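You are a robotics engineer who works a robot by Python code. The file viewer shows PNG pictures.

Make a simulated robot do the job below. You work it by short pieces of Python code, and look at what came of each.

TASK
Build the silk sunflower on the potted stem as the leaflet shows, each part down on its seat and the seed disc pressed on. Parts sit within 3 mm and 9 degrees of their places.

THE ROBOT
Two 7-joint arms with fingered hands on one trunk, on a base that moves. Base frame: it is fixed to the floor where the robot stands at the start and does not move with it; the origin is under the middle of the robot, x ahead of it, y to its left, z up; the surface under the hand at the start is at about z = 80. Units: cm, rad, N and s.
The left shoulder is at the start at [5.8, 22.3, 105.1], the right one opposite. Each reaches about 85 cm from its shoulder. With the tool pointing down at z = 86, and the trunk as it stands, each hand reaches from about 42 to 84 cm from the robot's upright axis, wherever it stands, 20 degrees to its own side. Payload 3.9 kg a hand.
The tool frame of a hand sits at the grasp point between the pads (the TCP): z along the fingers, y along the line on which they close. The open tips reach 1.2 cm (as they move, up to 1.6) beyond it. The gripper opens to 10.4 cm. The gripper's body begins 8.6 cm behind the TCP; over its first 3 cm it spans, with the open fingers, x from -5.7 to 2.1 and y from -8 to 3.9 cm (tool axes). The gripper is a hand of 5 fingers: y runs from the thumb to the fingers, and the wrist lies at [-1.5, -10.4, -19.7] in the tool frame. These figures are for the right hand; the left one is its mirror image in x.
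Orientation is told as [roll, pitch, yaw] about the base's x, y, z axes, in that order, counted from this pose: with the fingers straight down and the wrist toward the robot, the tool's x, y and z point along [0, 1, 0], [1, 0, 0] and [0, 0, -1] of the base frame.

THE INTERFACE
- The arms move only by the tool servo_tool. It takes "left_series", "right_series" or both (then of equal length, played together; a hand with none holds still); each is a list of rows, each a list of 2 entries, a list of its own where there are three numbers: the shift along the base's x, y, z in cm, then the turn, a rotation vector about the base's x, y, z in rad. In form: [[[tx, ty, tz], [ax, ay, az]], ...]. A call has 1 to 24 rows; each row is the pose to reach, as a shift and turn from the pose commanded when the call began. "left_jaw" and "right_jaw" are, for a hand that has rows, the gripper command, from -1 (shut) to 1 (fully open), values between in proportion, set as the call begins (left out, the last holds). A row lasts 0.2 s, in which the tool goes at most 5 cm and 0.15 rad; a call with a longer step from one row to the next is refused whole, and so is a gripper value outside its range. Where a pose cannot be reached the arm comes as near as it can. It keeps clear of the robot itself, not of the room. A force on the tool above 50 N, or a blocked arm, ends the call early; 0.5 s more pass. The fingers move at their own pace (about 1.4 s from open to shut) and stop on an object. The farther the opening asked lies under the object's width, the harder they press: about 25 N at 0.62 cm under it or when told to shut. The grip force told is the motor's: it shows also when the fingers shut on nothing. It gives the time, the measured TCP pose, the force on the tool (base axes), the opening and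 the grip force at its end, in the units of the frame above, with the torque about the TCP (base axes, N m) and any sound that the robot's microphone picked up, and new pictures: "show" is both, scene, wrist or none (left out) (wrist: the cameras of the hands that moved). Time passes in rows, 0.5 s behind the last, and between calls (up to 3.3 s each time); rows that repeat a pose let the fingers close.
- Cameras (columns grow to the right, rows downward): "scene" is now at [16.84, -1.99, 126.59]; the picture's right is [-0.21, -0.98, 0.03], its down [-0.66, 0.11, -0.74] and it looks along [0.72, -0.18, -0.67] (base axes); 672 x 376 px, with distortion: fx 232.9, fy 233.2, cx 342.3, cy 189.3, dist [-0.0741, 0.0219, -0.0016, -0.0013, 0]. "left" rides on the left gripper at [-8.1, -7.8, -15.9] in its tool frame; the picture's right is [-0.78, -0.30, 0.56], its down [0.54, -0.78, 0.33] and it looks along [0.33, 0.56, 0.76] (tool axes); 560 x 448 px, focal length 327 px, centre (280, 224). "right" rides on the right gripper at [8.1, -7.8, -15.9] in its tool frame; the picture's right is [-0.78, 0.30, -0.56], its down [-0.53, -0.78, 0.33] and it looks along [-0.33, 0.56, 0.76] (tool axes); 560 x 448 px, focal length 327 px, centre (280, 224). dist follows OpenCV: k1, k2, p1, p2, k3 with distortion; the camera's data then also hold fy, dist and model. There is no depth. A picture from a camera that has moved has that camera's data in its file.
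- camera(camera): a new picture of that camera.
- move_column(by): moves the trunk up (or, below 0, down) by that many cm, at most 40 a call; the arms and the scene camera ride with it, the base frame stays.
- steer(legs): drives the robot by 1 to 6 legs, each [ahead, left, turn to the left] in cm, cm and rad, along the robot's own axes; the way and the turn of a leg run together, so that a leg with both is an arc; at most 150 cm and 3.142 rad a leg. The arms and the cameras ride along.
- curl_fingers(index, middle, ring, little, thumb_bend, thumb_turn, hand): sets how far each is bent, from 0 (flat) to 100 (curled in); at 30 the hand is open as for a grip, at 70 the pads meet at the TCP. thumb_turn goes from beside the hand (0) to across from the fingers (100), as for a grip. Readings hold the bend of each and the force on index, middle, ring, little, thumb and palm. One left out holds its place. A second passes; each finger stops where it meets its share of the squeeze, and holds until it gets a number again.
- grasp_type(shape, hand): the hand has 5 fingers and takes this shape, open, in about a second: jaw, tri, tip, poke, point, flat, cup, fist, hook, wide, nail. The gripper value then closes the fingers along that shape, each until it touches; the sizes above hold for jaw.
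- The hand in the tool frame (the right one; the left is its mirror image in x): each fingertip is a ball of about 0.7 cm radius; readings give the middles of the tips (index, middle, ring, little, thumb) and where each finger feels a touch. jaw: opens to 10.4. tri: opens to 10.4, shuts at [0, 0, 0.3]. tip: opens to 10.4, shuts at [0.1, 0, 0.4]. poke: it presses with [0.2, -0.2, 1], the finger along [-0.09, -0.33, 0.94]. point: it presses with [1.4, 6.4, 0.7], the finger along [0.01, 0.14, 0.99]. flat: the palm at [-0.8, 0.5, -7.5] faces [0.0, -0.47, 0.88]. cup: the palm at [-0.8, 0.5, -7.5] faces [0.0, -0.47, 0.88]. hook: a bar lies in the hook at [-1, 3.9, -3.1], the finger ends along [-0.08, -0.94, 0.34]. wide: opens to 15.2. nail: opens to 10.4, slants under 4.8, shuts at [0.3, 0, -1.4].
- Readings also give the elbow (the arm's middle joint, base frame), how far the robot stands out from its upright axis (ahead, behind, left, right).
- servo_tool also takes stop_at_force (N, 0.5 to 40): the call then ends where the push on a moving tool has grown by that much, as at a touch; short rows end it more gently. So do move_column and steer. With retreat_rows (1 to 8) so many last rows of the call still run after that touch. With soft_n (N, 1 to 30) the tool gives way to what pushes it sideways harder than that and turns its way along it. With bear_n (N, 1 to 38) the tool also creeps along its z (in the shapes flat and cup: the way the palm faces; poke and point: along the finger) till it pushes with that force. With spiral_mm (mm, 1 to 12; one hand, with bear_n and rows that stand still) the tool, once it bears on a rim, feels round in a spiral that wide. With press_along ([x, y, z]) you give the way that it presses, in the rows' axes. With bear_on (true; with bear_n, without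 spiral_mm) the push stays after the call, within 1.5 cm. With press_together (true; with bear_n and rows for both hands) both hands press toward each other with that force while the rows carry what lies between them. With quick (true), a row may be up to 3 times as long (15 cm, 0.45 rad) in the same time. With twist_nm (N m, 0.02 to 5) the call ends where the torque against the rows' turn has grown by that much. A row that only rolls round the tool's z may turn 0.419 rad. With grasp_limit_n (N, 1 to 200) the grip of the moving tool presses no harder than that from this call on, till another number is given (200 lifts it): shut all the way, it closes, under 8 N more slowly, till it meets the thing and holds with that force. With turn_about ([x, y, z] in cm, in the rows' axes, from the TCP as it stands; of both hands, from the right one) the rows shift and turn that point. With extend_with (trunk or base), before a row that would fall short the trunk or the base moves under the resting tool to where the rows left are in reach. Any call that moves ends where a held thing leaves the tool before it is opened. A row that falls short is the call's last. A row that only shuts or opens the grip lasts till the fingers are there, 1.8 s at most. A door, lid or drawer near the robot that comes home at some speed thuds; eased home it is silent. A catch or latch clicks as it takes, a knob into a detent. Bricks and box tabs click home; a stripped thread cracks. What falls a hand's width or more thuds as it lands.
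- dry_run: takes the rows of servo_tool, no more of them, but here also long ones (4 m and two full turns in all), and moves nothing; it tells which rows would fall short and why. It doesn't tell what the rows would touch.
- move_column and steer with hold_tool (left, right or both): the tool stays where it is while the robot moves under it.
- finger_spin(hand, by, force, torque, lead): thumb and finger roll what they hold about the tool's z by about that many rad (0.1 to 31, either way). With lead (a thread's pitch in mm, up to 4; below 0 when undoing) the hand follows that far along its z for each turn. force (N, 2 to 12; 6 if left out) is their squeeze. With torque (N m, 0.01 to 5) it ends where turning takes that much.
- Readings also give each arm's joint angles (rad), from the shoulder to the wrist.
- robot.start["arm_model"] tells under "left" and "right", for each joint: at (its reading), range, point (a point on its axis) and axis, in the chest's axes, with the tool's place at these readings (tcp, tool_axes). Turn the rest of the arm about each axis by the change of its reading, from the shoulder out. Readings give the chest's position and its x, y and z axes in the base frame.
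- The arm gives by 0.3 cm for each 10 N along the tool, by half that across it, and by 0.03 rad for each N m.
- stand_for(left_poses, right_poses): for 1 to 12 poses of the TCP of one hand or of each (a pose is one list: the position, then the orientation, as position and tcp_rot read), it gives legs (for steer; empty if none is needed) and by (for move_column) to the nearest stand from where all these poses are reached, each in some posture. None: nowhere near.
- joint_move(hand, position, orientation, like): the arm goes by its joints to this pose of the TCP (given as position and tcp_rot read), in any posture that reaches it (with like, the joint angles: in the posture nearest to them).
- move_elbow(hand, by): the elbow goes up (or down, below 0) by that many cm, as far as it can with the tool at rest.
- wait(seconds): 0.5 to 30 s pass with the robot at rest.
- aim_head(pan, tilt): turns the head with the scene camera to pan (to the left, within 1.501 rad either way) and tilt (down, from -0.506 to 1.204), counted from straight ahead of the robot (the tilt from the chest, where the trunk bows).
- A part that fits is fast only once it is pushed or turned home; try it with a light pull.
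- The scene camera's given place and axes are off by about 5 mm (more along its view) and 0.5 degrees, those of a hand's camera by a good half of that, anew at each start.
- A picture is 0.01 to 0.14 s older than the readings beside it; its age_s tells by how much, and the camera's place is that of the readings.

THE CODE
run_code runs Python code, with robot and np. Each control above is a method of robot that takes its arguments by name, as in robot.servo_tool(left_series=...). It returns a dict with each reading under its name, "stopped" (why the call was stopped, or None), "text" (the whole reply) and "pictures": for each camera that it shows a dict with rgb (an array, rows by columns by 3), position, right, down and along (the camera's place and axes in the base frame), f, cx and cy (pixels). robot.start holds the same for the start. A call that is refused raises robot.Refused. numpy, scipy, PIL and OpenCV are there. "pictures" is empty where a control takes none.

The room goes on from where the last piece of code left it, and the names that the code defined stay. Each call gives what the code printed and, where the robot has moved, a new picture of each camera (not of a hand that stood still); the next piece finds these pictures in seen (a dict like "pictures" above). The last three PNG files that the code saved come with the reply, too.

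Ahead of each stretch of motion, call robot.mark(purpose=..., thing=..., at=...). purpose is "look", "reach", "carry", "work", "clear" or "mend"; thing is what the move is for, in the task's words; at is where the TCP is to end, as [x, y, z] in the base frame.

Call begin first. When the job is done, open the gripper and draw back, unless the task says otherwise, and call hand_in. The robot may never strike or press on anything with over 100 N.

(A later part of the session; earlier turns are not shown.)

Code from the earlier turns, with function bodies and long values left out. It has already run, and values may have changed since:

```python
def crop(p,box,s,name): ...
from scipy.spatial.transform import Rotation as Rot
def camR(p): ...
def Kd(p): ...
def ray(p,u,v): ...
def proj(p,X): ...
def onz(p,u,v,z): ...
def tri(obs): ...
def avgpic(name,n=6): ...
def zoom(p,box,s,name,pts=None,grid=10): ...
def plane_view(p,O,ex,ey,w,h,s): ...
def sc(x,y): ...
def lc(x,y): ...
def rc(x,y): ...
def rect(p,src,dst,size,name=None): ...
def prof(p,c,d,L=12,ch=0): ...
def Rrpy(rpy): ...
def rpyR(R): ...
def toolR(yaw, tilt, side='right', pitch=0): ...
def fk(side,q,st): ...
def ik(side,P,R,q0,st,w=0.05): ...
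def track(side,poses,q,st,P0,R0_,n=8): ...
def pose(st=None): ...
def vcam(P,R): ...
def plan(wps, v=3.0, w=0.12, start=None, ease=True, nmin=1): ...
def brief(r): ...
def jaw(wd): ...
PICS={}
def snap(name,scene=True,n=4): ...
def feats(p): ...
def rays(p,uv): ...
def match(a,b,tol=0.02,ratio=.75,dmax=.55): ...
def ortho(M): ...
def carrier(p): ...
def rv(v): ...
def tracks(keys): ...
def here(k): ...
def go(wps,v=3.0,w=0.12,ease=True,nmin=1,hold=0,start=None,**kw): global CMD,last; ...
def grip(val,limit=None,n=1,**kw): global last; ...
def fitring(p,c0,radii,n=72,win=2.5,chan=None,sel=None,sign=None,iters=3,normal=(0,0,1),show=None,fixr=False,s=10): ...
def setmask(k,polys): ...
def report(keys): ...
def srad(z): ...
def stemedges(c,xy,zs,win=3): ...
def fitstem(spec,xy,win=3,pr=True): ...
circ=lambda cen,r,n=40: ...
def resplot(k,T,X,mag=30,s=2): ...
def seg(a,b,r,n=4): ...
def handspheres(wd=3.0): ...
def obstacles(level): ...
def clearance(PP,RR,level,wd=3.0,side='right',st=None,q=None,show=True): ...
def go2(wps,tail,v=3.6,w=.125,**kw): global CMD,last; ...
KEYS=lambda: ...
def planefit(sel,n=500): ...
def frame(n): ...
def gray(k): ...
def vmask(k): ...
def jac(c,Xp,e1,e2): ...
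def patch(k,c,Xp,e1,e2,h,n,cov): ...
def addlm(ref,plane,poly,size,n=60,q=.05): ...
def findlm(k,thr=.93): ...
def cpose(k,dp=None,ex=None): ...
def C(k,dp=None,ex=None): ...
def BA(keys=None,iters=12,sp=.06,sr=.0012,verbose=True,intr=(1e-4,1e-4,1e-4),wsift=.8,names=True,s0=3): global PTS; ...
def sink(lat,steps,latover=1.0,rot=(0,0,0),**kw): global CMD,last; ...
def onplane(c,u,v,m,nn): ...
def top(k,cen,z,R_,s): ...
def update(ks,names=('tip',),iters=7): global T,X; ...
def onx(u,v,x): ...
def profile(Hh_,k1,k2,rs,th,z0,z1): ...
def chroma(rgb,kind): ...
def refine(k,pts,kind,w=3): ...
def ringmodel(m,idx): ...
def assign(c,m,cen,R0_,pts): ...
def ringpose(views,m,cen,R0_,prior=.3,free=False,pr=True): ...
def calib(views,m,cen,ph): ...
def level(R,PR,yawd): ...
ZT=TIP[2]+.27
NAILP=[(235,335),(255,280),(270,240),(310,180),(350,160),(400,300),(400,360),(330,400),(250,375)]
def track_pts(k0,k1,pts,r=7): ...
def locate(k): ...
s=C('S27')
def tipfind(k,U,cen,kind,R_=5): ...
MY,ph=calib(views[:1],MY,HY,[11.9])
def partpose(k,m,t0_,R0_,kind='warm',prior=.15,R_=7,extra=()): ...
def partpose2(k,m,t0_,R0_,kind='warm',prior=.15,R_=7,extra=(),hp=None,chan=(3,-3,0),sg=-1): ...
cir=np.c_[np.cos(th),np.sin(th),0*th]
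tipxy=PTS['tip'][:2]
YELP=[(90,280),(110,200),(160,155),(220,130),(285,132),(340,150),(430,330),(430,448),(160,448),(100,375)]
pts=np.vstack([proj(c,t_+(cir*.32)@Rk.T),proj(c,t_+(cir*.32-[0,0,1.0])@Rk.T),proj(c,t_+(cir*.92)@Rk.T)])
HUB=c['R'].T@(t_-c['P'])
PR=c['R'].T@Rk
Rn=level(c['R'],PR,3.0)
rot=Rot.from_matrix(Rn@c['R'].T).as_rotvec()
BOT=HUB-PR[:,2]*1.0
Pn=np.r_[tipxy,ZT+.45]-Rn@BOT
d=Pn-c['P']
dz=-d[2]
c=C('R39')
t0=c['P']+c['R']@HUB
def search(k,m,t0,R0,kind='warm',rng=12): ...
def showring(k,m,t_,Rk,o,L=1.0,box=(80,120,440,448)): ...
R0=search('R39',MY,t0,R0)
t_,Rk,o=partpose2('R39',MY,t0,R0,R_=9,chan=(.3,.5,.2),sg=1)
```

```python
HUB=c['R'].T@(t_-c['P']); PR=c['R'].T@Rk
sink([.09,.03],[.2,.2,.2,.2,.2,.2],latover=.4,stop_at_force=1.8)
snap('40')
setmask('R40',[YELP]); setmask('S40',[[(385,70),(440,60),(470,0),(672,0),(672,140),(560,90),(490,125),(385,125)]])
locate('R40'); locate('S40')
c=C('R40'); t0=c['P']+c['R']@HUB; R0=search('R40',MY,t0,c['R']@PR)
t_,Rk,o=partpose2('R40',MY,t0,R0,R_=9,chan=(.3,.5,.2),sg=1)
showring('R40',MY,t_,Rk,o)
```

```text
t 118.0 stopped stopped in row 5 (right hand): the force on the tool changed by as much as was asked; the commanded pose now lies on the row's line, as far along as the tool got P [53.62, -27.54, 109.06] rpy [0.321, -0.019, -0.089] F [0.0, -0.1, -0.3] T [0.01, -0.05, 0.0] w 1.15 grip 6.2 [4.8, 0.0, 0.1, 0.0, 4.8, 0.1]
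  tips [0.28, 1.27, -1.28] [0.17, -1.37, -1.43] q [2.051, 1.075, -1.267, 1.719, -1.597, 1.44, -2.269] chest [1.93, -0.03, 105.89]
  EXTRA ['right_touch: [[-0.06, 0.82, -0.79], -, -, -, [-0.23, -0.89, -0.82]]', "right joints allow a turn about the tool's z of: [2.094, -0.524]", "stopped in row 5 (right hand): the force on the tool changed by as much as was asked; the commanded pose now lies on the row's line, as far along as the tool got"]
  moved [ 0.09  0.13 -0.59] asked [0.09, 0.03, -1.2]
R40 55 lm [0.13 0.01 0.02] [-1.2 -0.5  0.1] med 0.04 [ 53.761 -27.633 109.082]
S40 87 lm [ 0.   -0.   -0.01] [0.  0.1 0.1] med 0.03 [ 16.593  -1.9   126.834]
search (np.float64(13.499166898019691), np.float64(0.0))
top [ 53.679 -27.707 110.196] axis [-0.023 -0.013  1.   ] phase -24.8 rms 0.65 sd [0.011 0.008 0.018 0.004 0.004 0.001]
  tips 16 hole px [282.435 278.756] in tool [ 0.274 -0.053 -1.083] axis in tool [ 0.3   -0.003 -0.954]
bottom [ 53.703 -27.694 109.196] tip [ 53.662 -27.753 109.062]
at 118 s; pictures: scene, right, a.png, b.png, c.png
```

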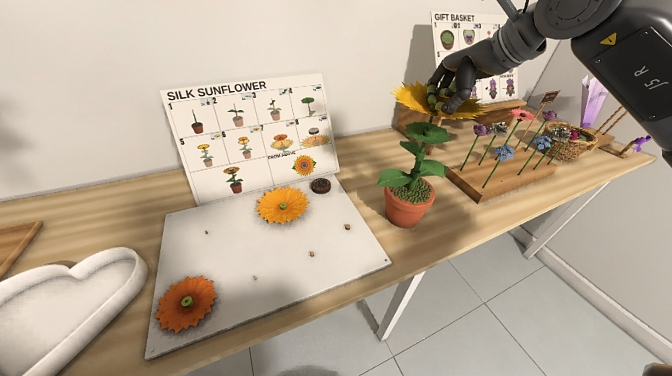

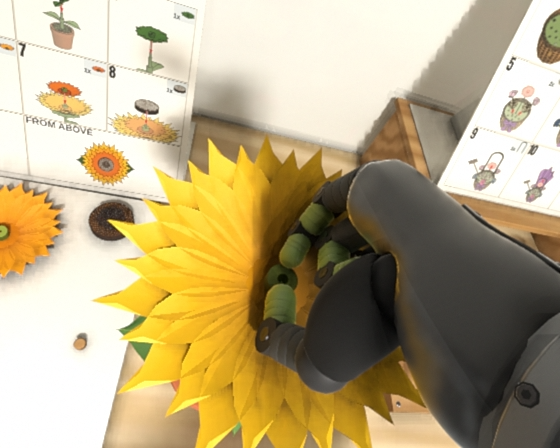

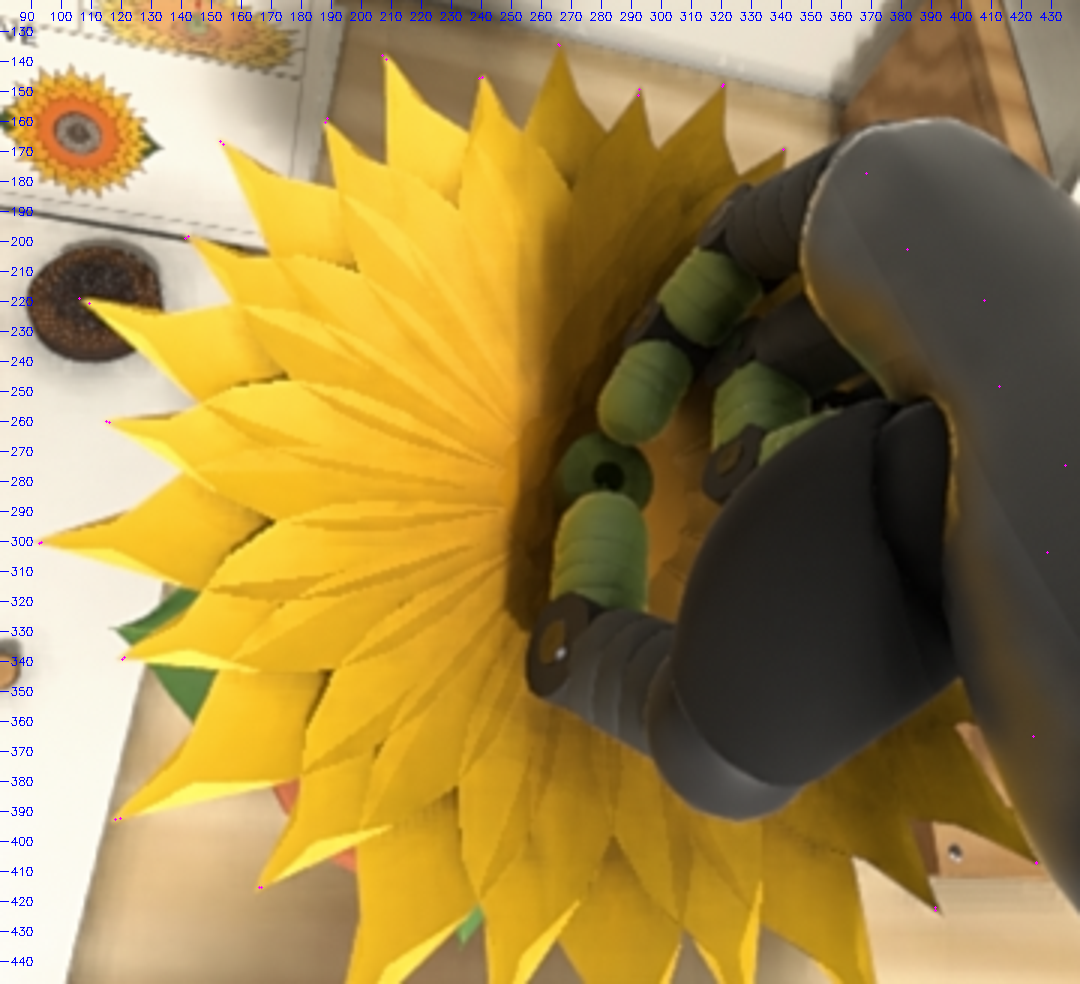

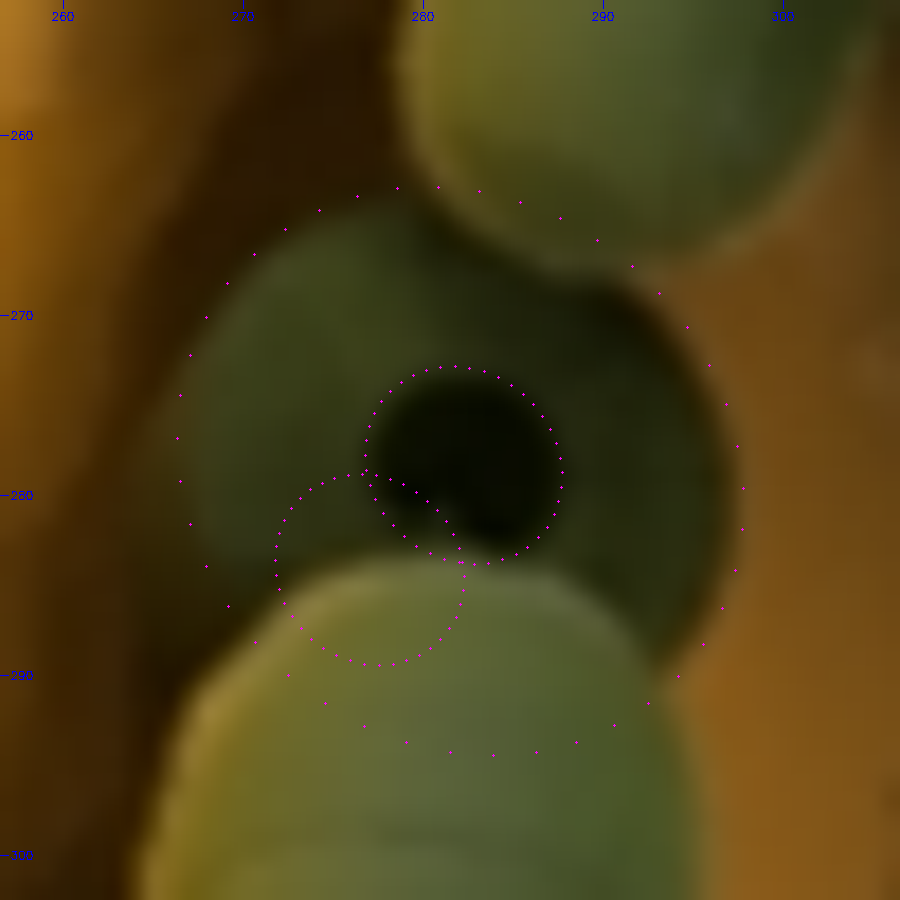

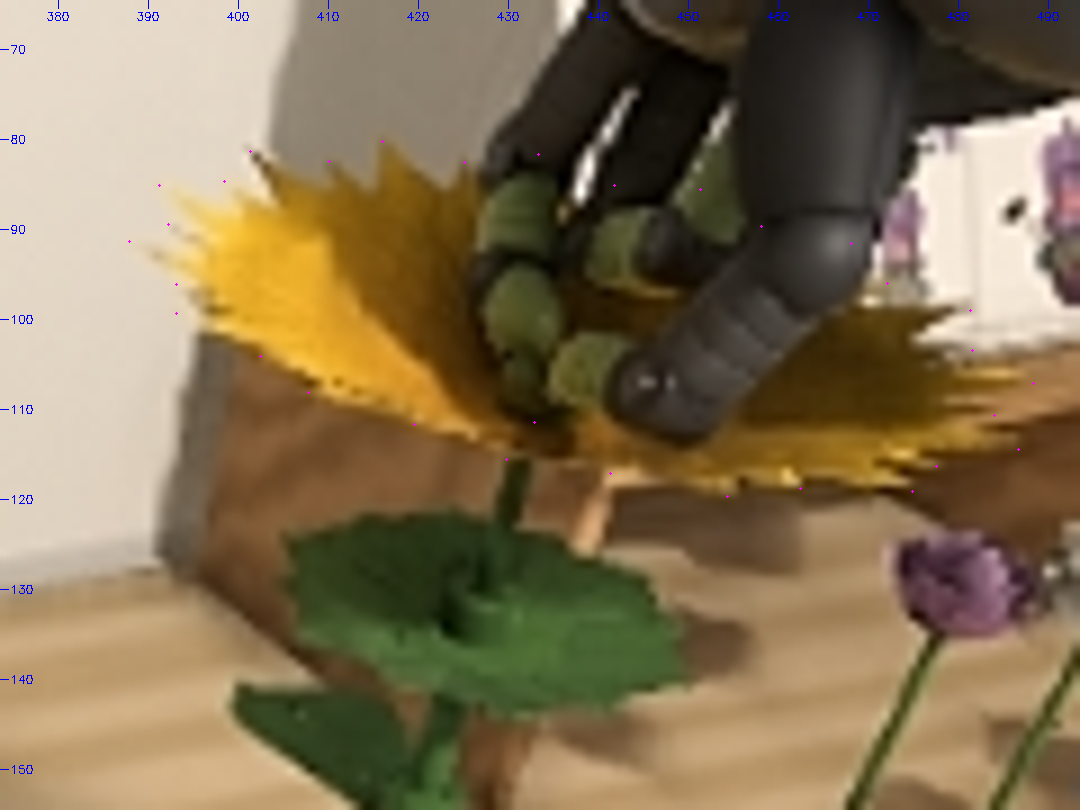

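```python
HUB=c['R'].T@(t_-c['P']); PR=c['R'].T@Rk
print(proj(c,np.r_[tipxy,ZT]))
sink([-.04,-.07],[.1,.15,.2,.25,.25,.25],latover=.2,stop_at_force=2.5)
def meas(n,m,poly=YELP,sy=130,**kw):
    global c,t_,Rk,o
    snap(n); k='R'+n
    setmask(k,[poly]); setmask('S'+n,[[(385,70),(440,60),(470,0),(672,0),(672,160),(560,110),(490,sy),(385,sy)]])
    locate(k); locate('S'+n)
    c=C(k); t0=c['P']+c['R']@HUB; R0=search(k,m,t0,c['R']@PR)
    t_,Rk,o=partpose2(k,m,t0,R0,R_=9,chan=(.3,.5,.2),sg=1,**kw)
    showring(k,m,t_,Rk,o)
meas('41',MY)
```

```text
[278.505 284.285]
t 119.6 stopped None P [53.72, -27.72, 107.96] rpy [0.321, -0.019, -0.089] F [0.3, 0.2, 0.0] T [0.0, -0.03, -0.02] w 1.06 grip 6.5 [4.8, 0.0, 0.1, 0.0, 4.8, 0.0]
  tips [0.43, 1.2, -1.28] [0.49, -1.44, -1.52] q [2.026, 1.093, -1.271, 1.745, -1.607, 1.415, -2.264] chest [1.94, -0.04, 105.89]
  EXTRA ['right_touch: [[0.11, 0.77, -0.8], -, -, -, [0.08, -0.88, -0.82]]', "right joints allow a turn about the tool's z of: [2.094, -0.524]"]
  moved [ 0.1  -0.18 -1.1 ] asked [-0.04, -0.07, -1.2]
R41 54 lm [-0.02  0.01 -0.03] [-1.2  0.5  0.1] med 0.03 [ 53.761 -27.732 107.883]
S41 87 lm [ 0.    0.   -0.01] [0.  0.1 0.1] med 0.04 [ 16.604  -1.9   126.835]
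search (np.float64(12.016713221964793), np.float64(-4.5))
top [ 53.67  -27.719 109.002] axis [-0.023 -0.069  0.997] phase -28.9 rms 0.58 sd [0.009 0.006 0.016 0.004 0.003 0.001]
  tips 16 hole px [281.046 278.02 ] in tool [ 0.357 -0.071 -1.062] axis in tool [ 0.246  0.002 -0.969]
bottom [ 53.693 -27.65  108.005] tip [ 53.662 -27.753 109.062]
at 120 s; pictures: scene, right, a.png, b.png, c.png
```

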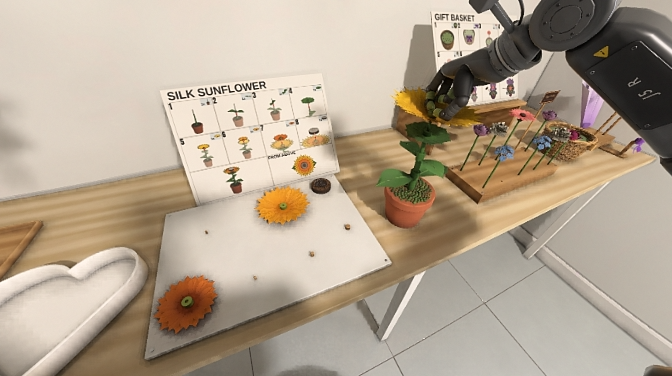

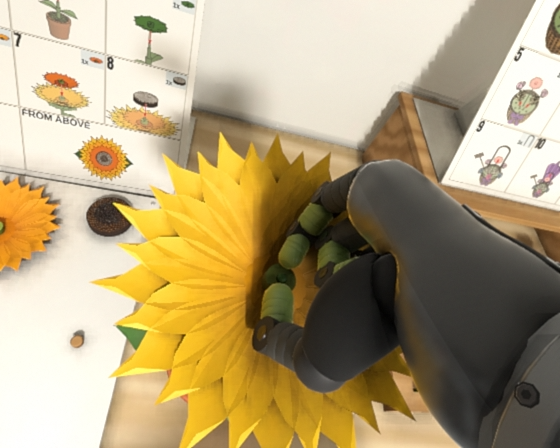

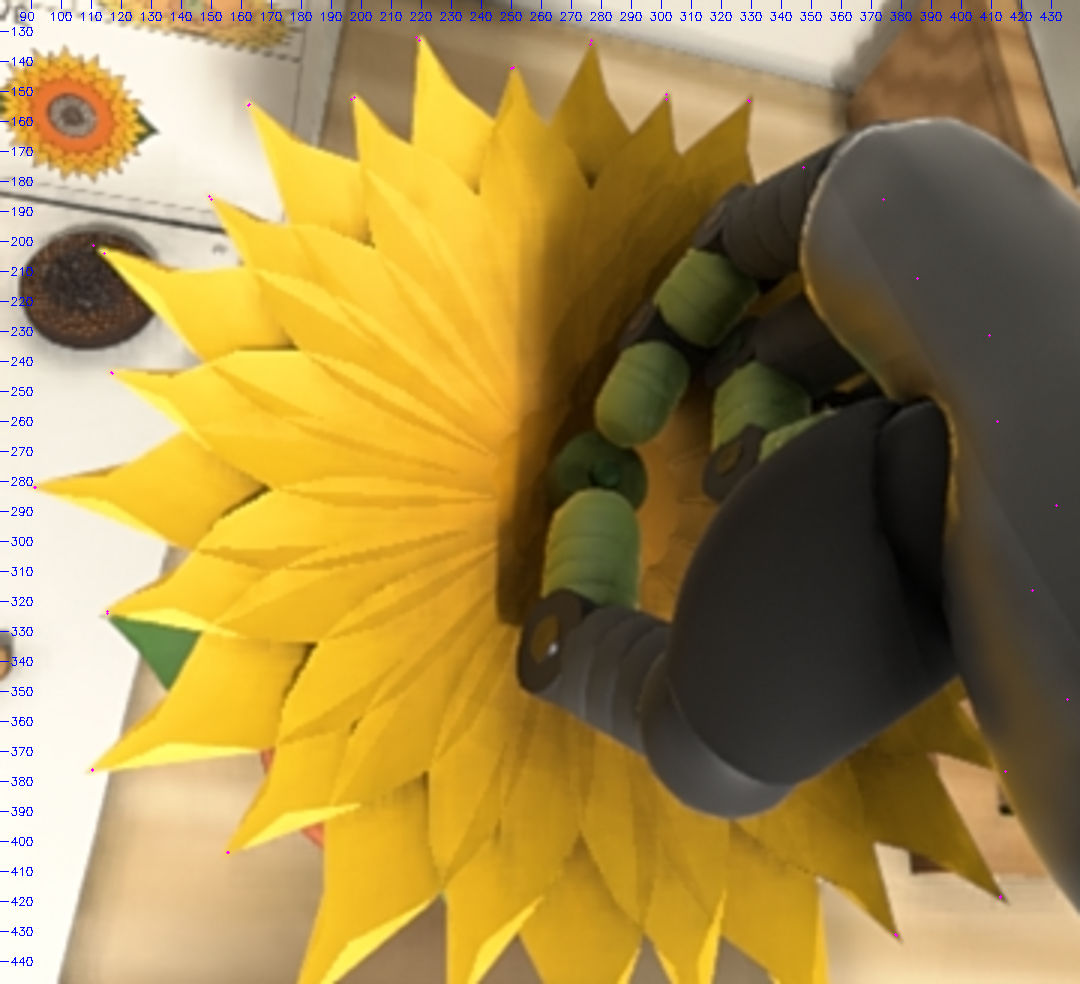

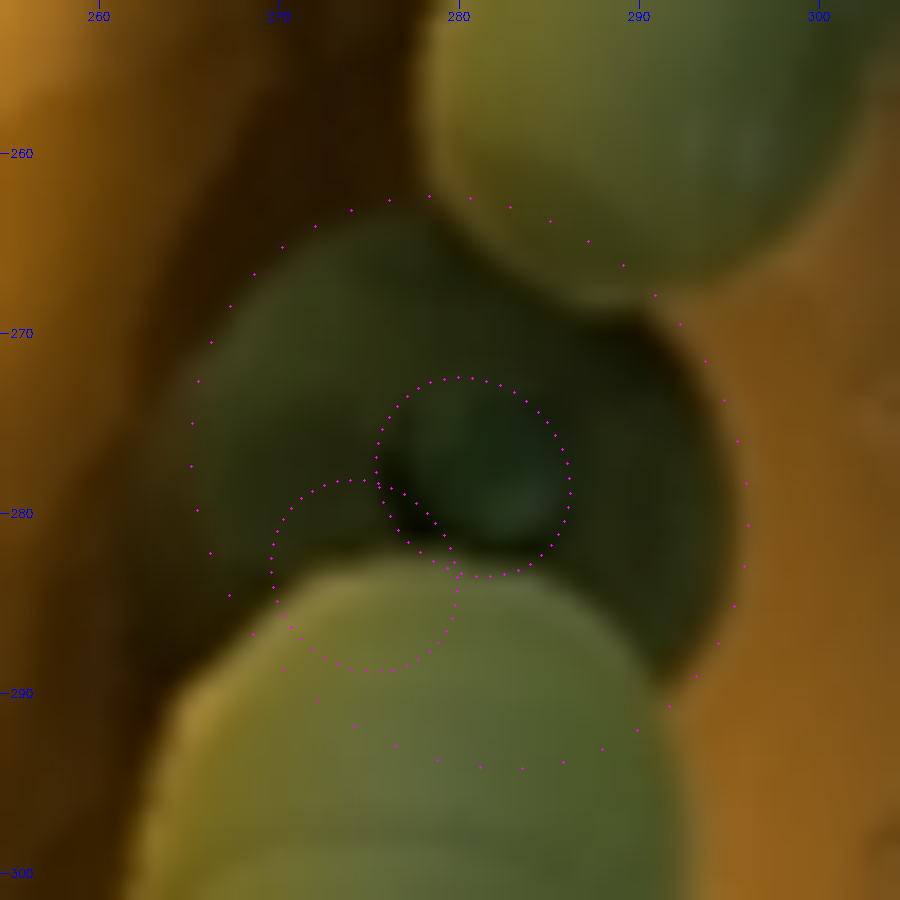

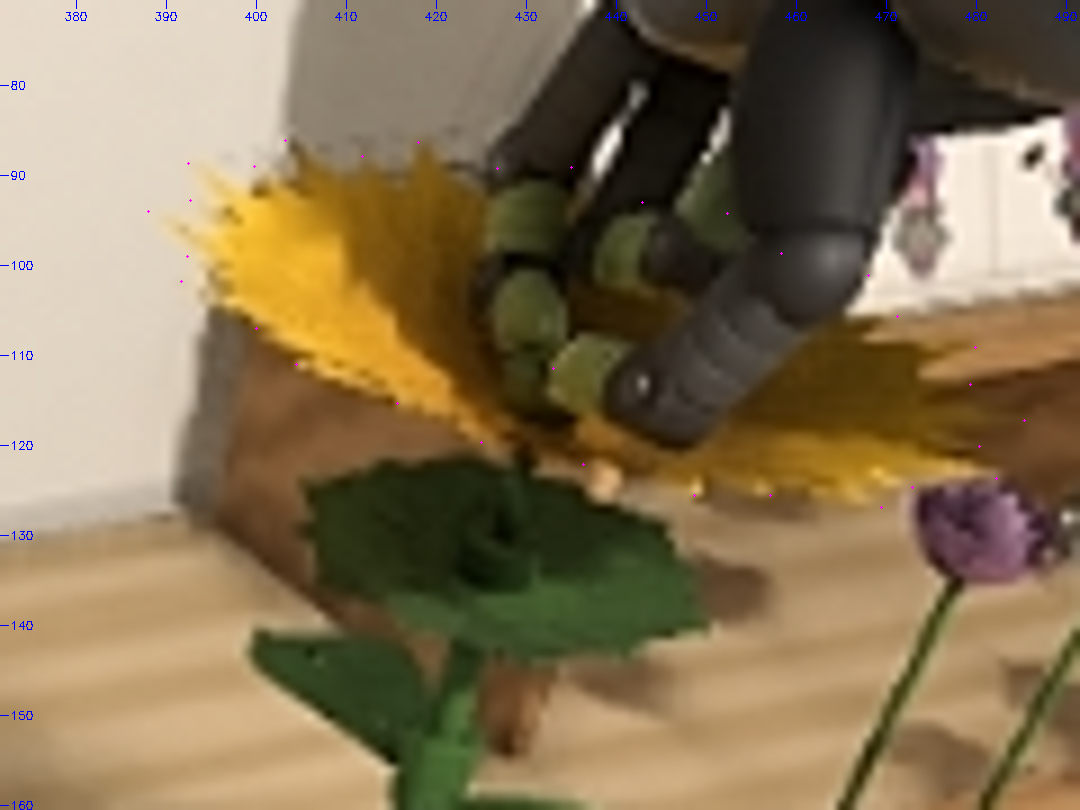

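```python
HUB=c['R'].T@(t_-c['P']); PR=c['R'].T@Rk
sink([0,-.08],[.3,.4,.45,.45,.4,.3,.25,.2,.2,.2,.2],latover=.7,rot=(-.035,.01,-.01),stop_at_force=2.5)
meas('42',MY,sy=140)
```

```text
t 122.2 stopped stopped in row 10 (right hand): the force on the tool changed by as much as was asked; the commanded pose now lies on the row's line, as far along as the tool got P [53.63, -27.82, 105.23] rpy [0.288, -0.011, -0.099] F [1.3, 1.1, 0.8] T [-0.04, -0.02, -0.03] w 1.06 grip 5.6 [5.6, 0.1, 0.1, 0.1, 4.9, 0.0]
  tips [0.43, 1.2, -1.28] [0.49, -1.44, -1.52] q [1.983, 1.115, -1.29, 1.798, -1.653, 1.391, -2.241] chest [1.94, -0.01, 105.89]
  EXTRA ['right_touch: [[0.05, 0.72, -0.83], -, -, -, [-0.06, -0.89, -0.71]]', "right joints allow a turn about the tool's z of: [2.269, -0.524]", "stopped in row 10 (right hand): the force on the tool changed by as much as was asked; the commanded pose now lies on the row's line, as far along as the tool got"]
  moved [-0.09 -0.1  -2.73] asked [0.0, -0.08, -3.3500000000000005]
R42 41 lm [0.06 0.03 0.  ] [-0.5 -1.   0.6] med 0.05 [ 53.707 -27.837 105.198]
S42 86 lm [-0. -0.  0.] [ 0.1  0.  -0. ] med 0.04 [ 16.606  -1.871 126.831]
search (np.float64(12.375119050318647), np.float64(-1.5))
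top [ 53.619 -27.77  106.304] axis [-0.007 -0.013  1.   ] phase -30.6 rms 0.6 sd [0.011 0.007 0.017 0.004 0.003 0.001]
  tips 16 hole px [280.633 278.207] in tool [ 0.371 -0.081 -1.044] axis in tool [ 0.271  0.007 -0.963]
bottom [ 53.626 -27.756 105.304] tip [ 53.662 -27.753 109.062]
at 122 s; pictures: scene, right, a.png, b.png, c.png
```

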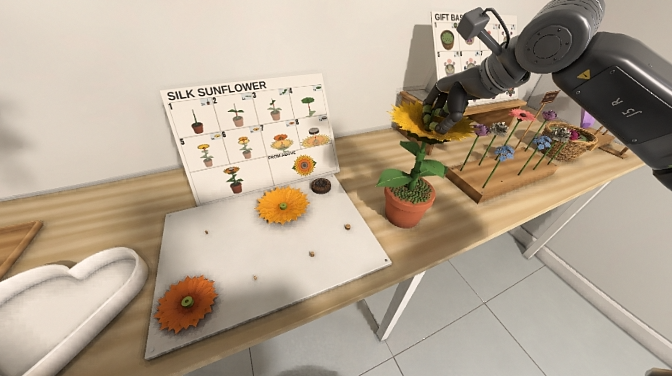

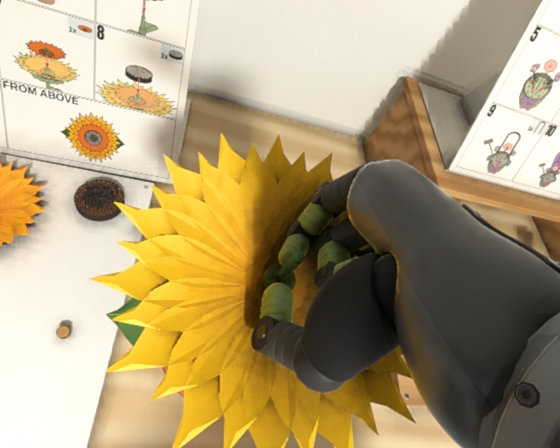

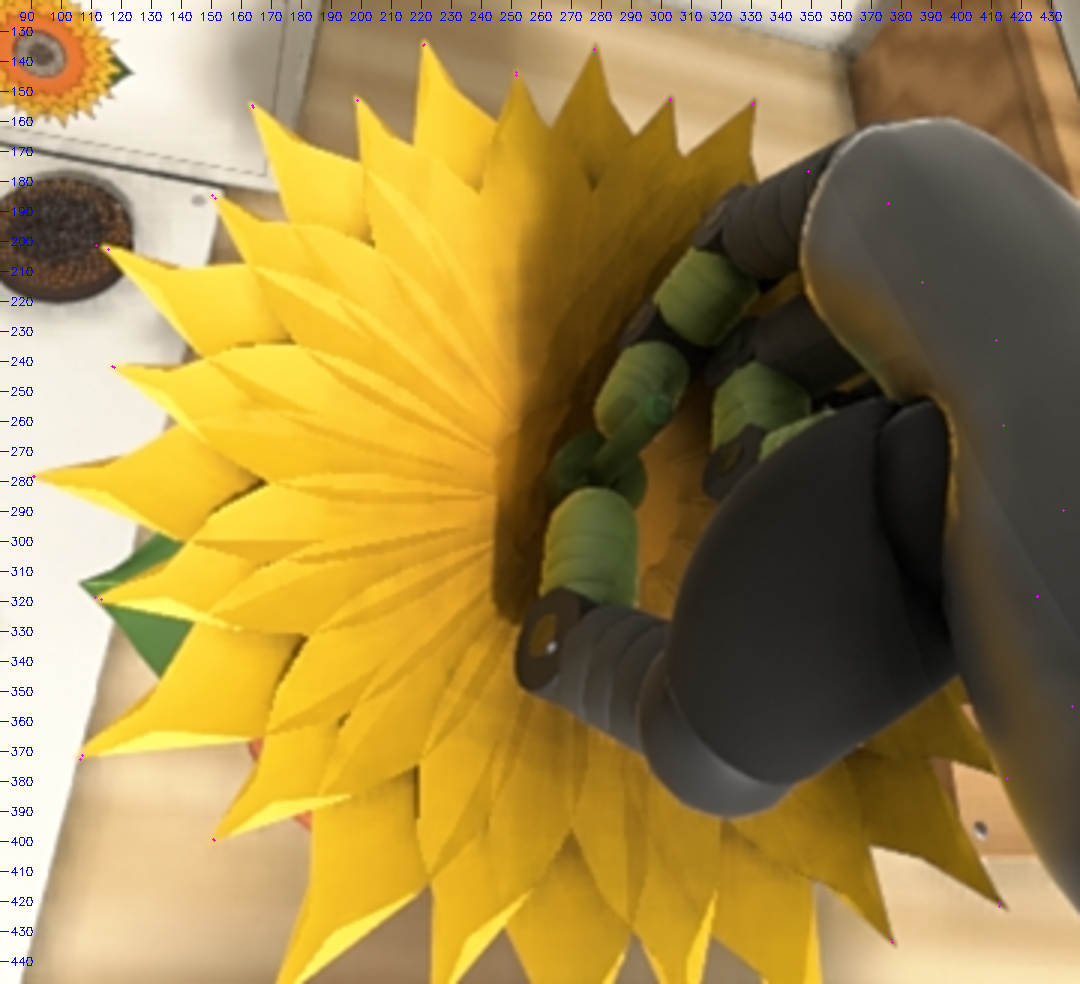

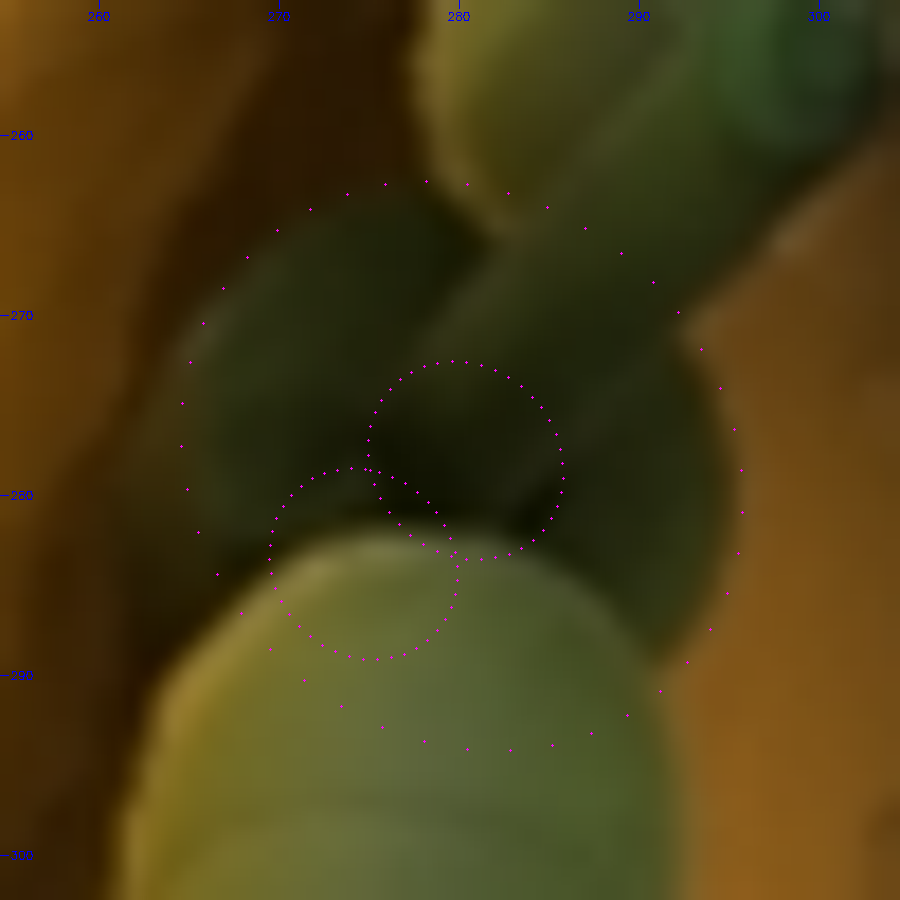

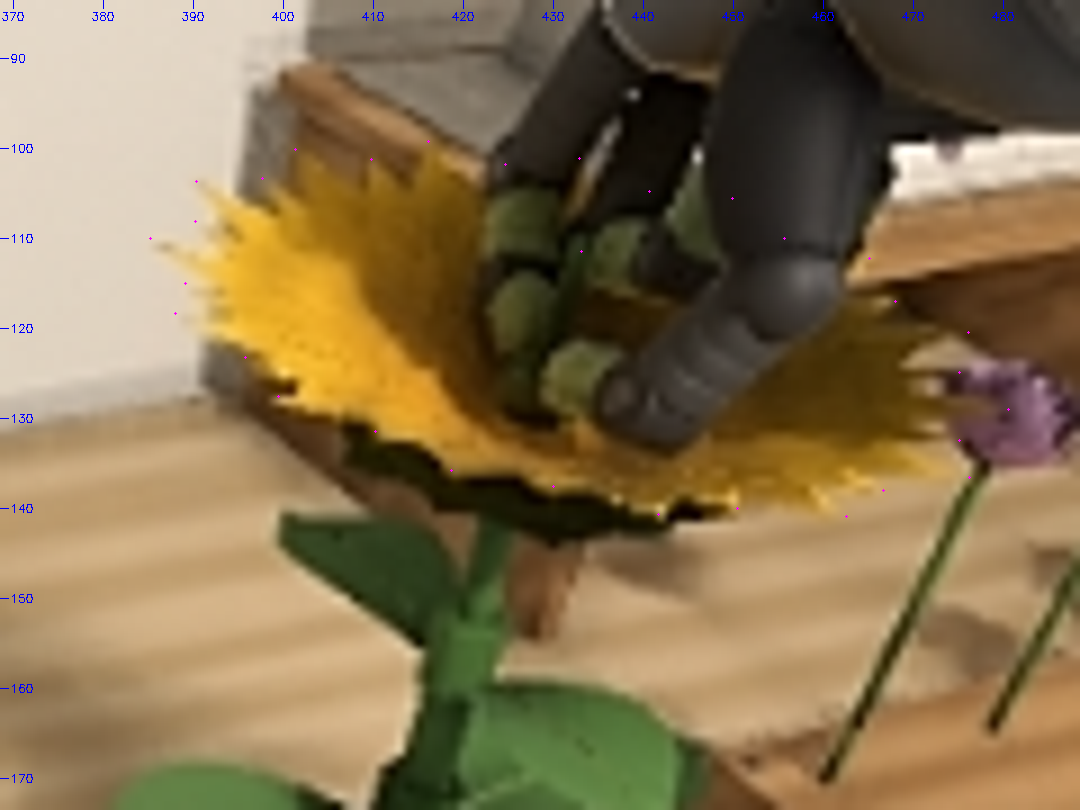

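```python
sink([.05,.04],[.08,.1,.1,.1,.1,.1,.1],latover=.16,stop_at_force=3)
meas('43',MY,sy=145,hp=(280.6,278.2))
```

```text
t 123.4 stopped stopped in row 4 (right hand): the force on the tool changed by as much as was asked; the commanded pose now lies on the row's line, as far along as the tool got P [53.59, -27.86, 105.21] rpy [0.288, -0.011, -0.099] F [0.6, 1.1, 0.4] T [-0.03, -0.02, -0.04] w 1.05 grip 5.9 [5.5, 0.0, 0.0, 0.1, 5.1, 0.0]
  tips [0.43, 1.2, -1.28] [0.26, -1.43, -1.5] q [1.983, 1.112, -1.288, 1.798, -1.653, 1.393, -2.239] chest [1.93, -0.03, 105.89]
  EXTRA ['right_touch: [[0.01, 0.77, -0.8], -, -, -, [-0.13, -0.92, -0.83]]', "right joints allow a turn about the tool's z of: [2.269, -0.524]", "stopped in row 4 (right hand): the force on the tool changed by as much as was asked; the commanded pose now lies on the row's line, as far along as the tool got"]
  moved [-0.04 -0.04 -0.02] asked [0.05, 0.04, -0.6799999999999999]
R43 41 lm [ 0.1   0.1  -0.01] [-0.1  0.3  0.6] med 0.04 [ 53.704 -27.781 105.2  ]
S43 86 lm [-0.  0.  0.] [ 0.1 -0.   0. ] med 0.04 [ 16.587  -1.9   126.831]
search (np.float64(12.495504042726386), np.float64(3.0))
top [ 53.635 -27.753 106.255] axis [-0.012 -0.007  1.   ] phase -27.4 rms 0.5 sd [0.009 0.007 0.016 0.004 0.003 0.001]
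  tips 16 hole px [280.6 278.2] in tool [ 0.321 -0.06  -1.007] axis in tool [ 0.277  0.    -0.961]
bottom [ 53.647 -27.746 105.256] tip [ 53.662 -27.753 109.062]
at 123 s; pictures: scene, a.png, b.png, c.png
```

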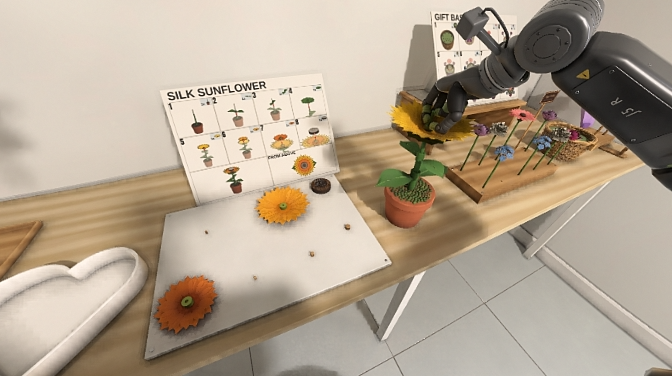

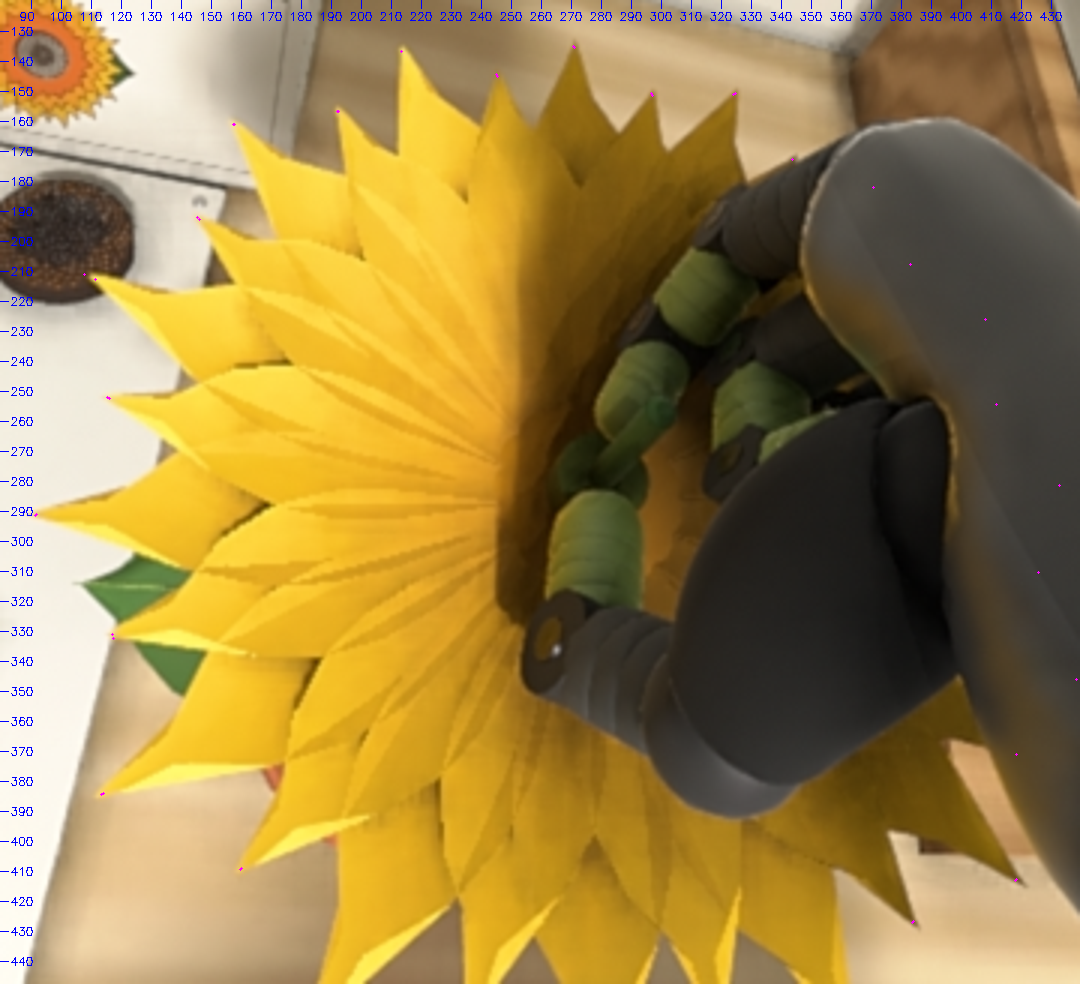

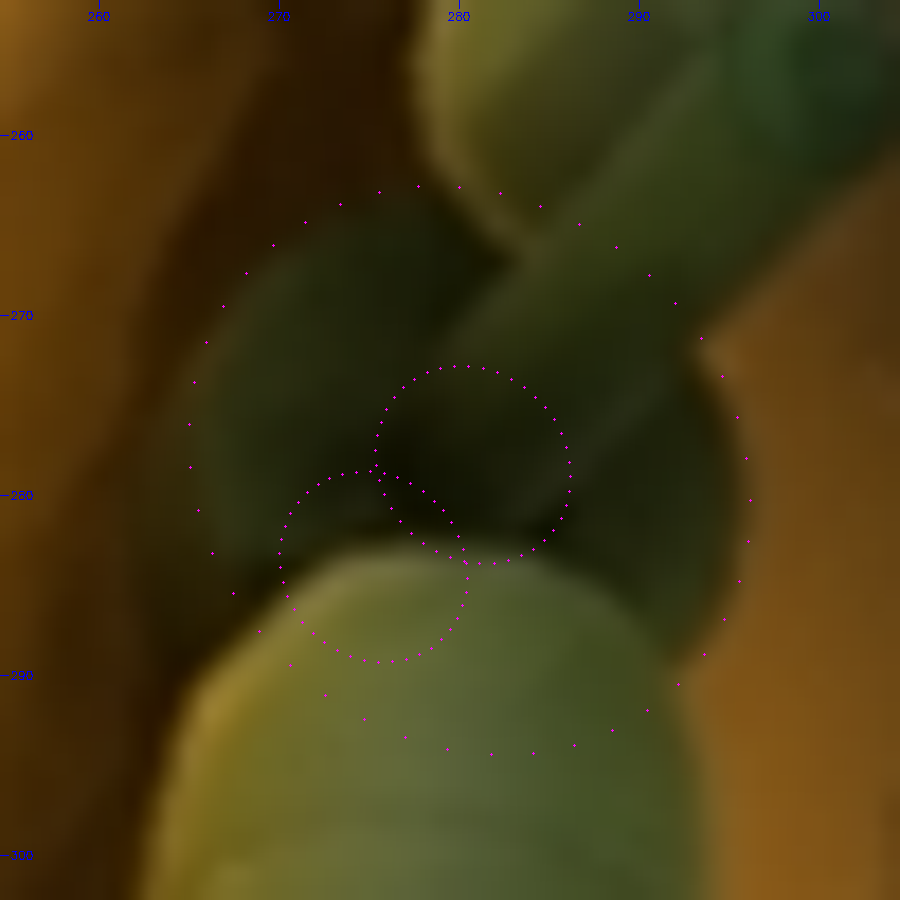

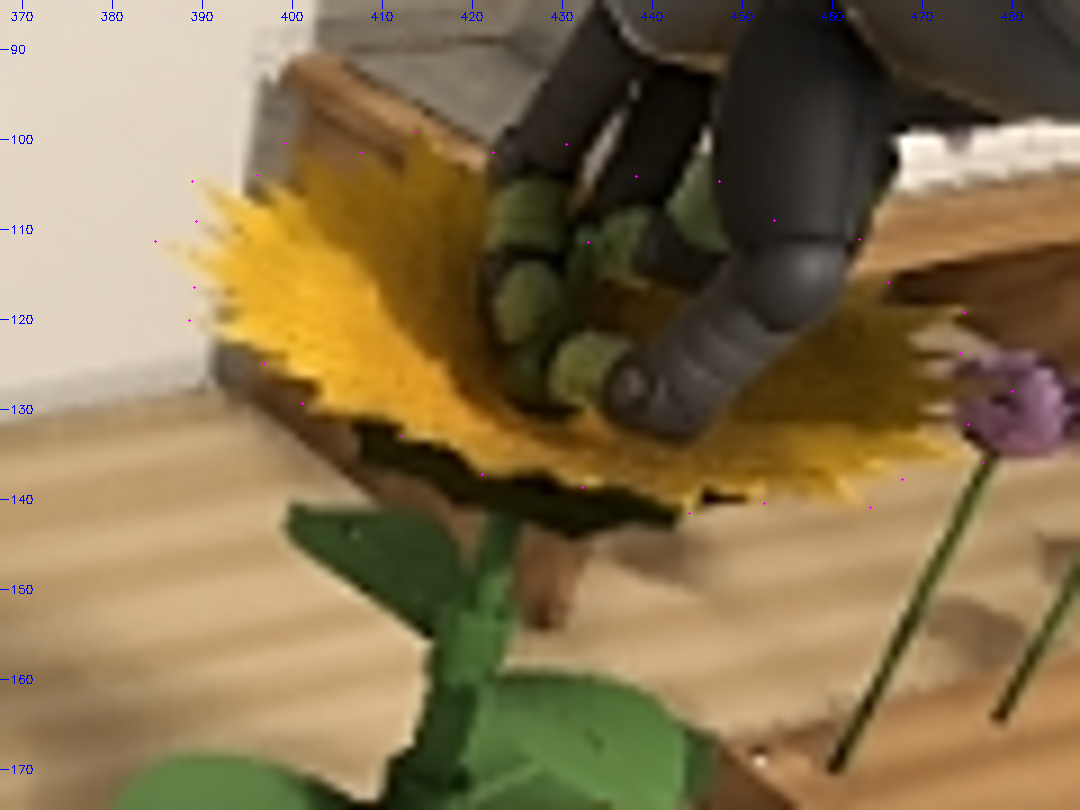

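```python
CMD=here('R43')
robot.mark(purpose='clear',thing='yellow petal ring',at=[53.7,-27.9,110.6])
rows=[[[0,0,z],[0,0,0]] for z in (.03,.1,.2,.3)]+[[[0,-.1*min(1,(z-.3)/1.5),z],[0,0,0]] for z in (.7,1.5,2.7,4.0,5.0,5.5)]
last=robot.servo_tool(right_series=rows,right_jaw=jaw(2.6),stop_at_force=6); brief(last)
snap('44'); setmask('R44',[YELP,NAILP]); setmask('S44',[[(380,60),(440,40),(470,0),(672,0),(672,160),(560,110),(490,150),(380,150)]])
locate('R44'); locate('S44'); CMD=here('R44')
c=C('R44'); R0=search('R44',MY,t_,Rk)
tY,RY,o=partpose2('R44',MY,t_,R0,R_=9,hp=proj(c,np.r_[53.64,-27.755,106.25]))
showring('R44',MY,tY,RY,o,box=(60,140,420,448))
```

```text
t 128.3 stopped None P [53.7, -27.79, 110.52] rpy [0.288, -0.01, -0.099] F [0.2, 0.8, -0.5] T [0.02, -0.01, 0.02] w 2.65 grip 0.1 [0.0, 0.0, 0.1, 0.0, 0.0, 0.1]
  tips [0.15, 2.06, -1.24] [0.18, -2.08, -1.43] q [2.072, 1.035, -1.243, 1.679, -1.611, 1.511, -2.279] chest [1.94, -0.03, 105.89]
  EXTRA ["right joints allow a turn about the tool's z of: [1.92, -0.524]"]
R44 56 lm [-0.    0.12  0.05] [-0.9 -0.4  0.7] med 0.04 [ 53.717 -27.757 110.551]
S44 86 lm [-0.  0. -0.] [0.1 0.  0. ] med 0.04 [ 16.599  -1.89  126.838]
search (np.float64(13.267689309555847), np.float64(0.0))
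top [ 53.629 -27.737 106.241] axis [-0.017 -0.012  1.   ] phase -27.5 rms 0.36 sd [0.012 0.009 0.027 0.006 0.004 0.001]
  tips 15 hole px [256.355 305.056] in tool [-1.209 -0.136  4.135] axis in tool [ 0.27  -0.005 -0.963]
bottom [ 53.646 -27.725 105.241] tip [ 53.662 -27.753 109.062]
at 128 s; pictures: scene, right, a.png, b.png, c.png
```

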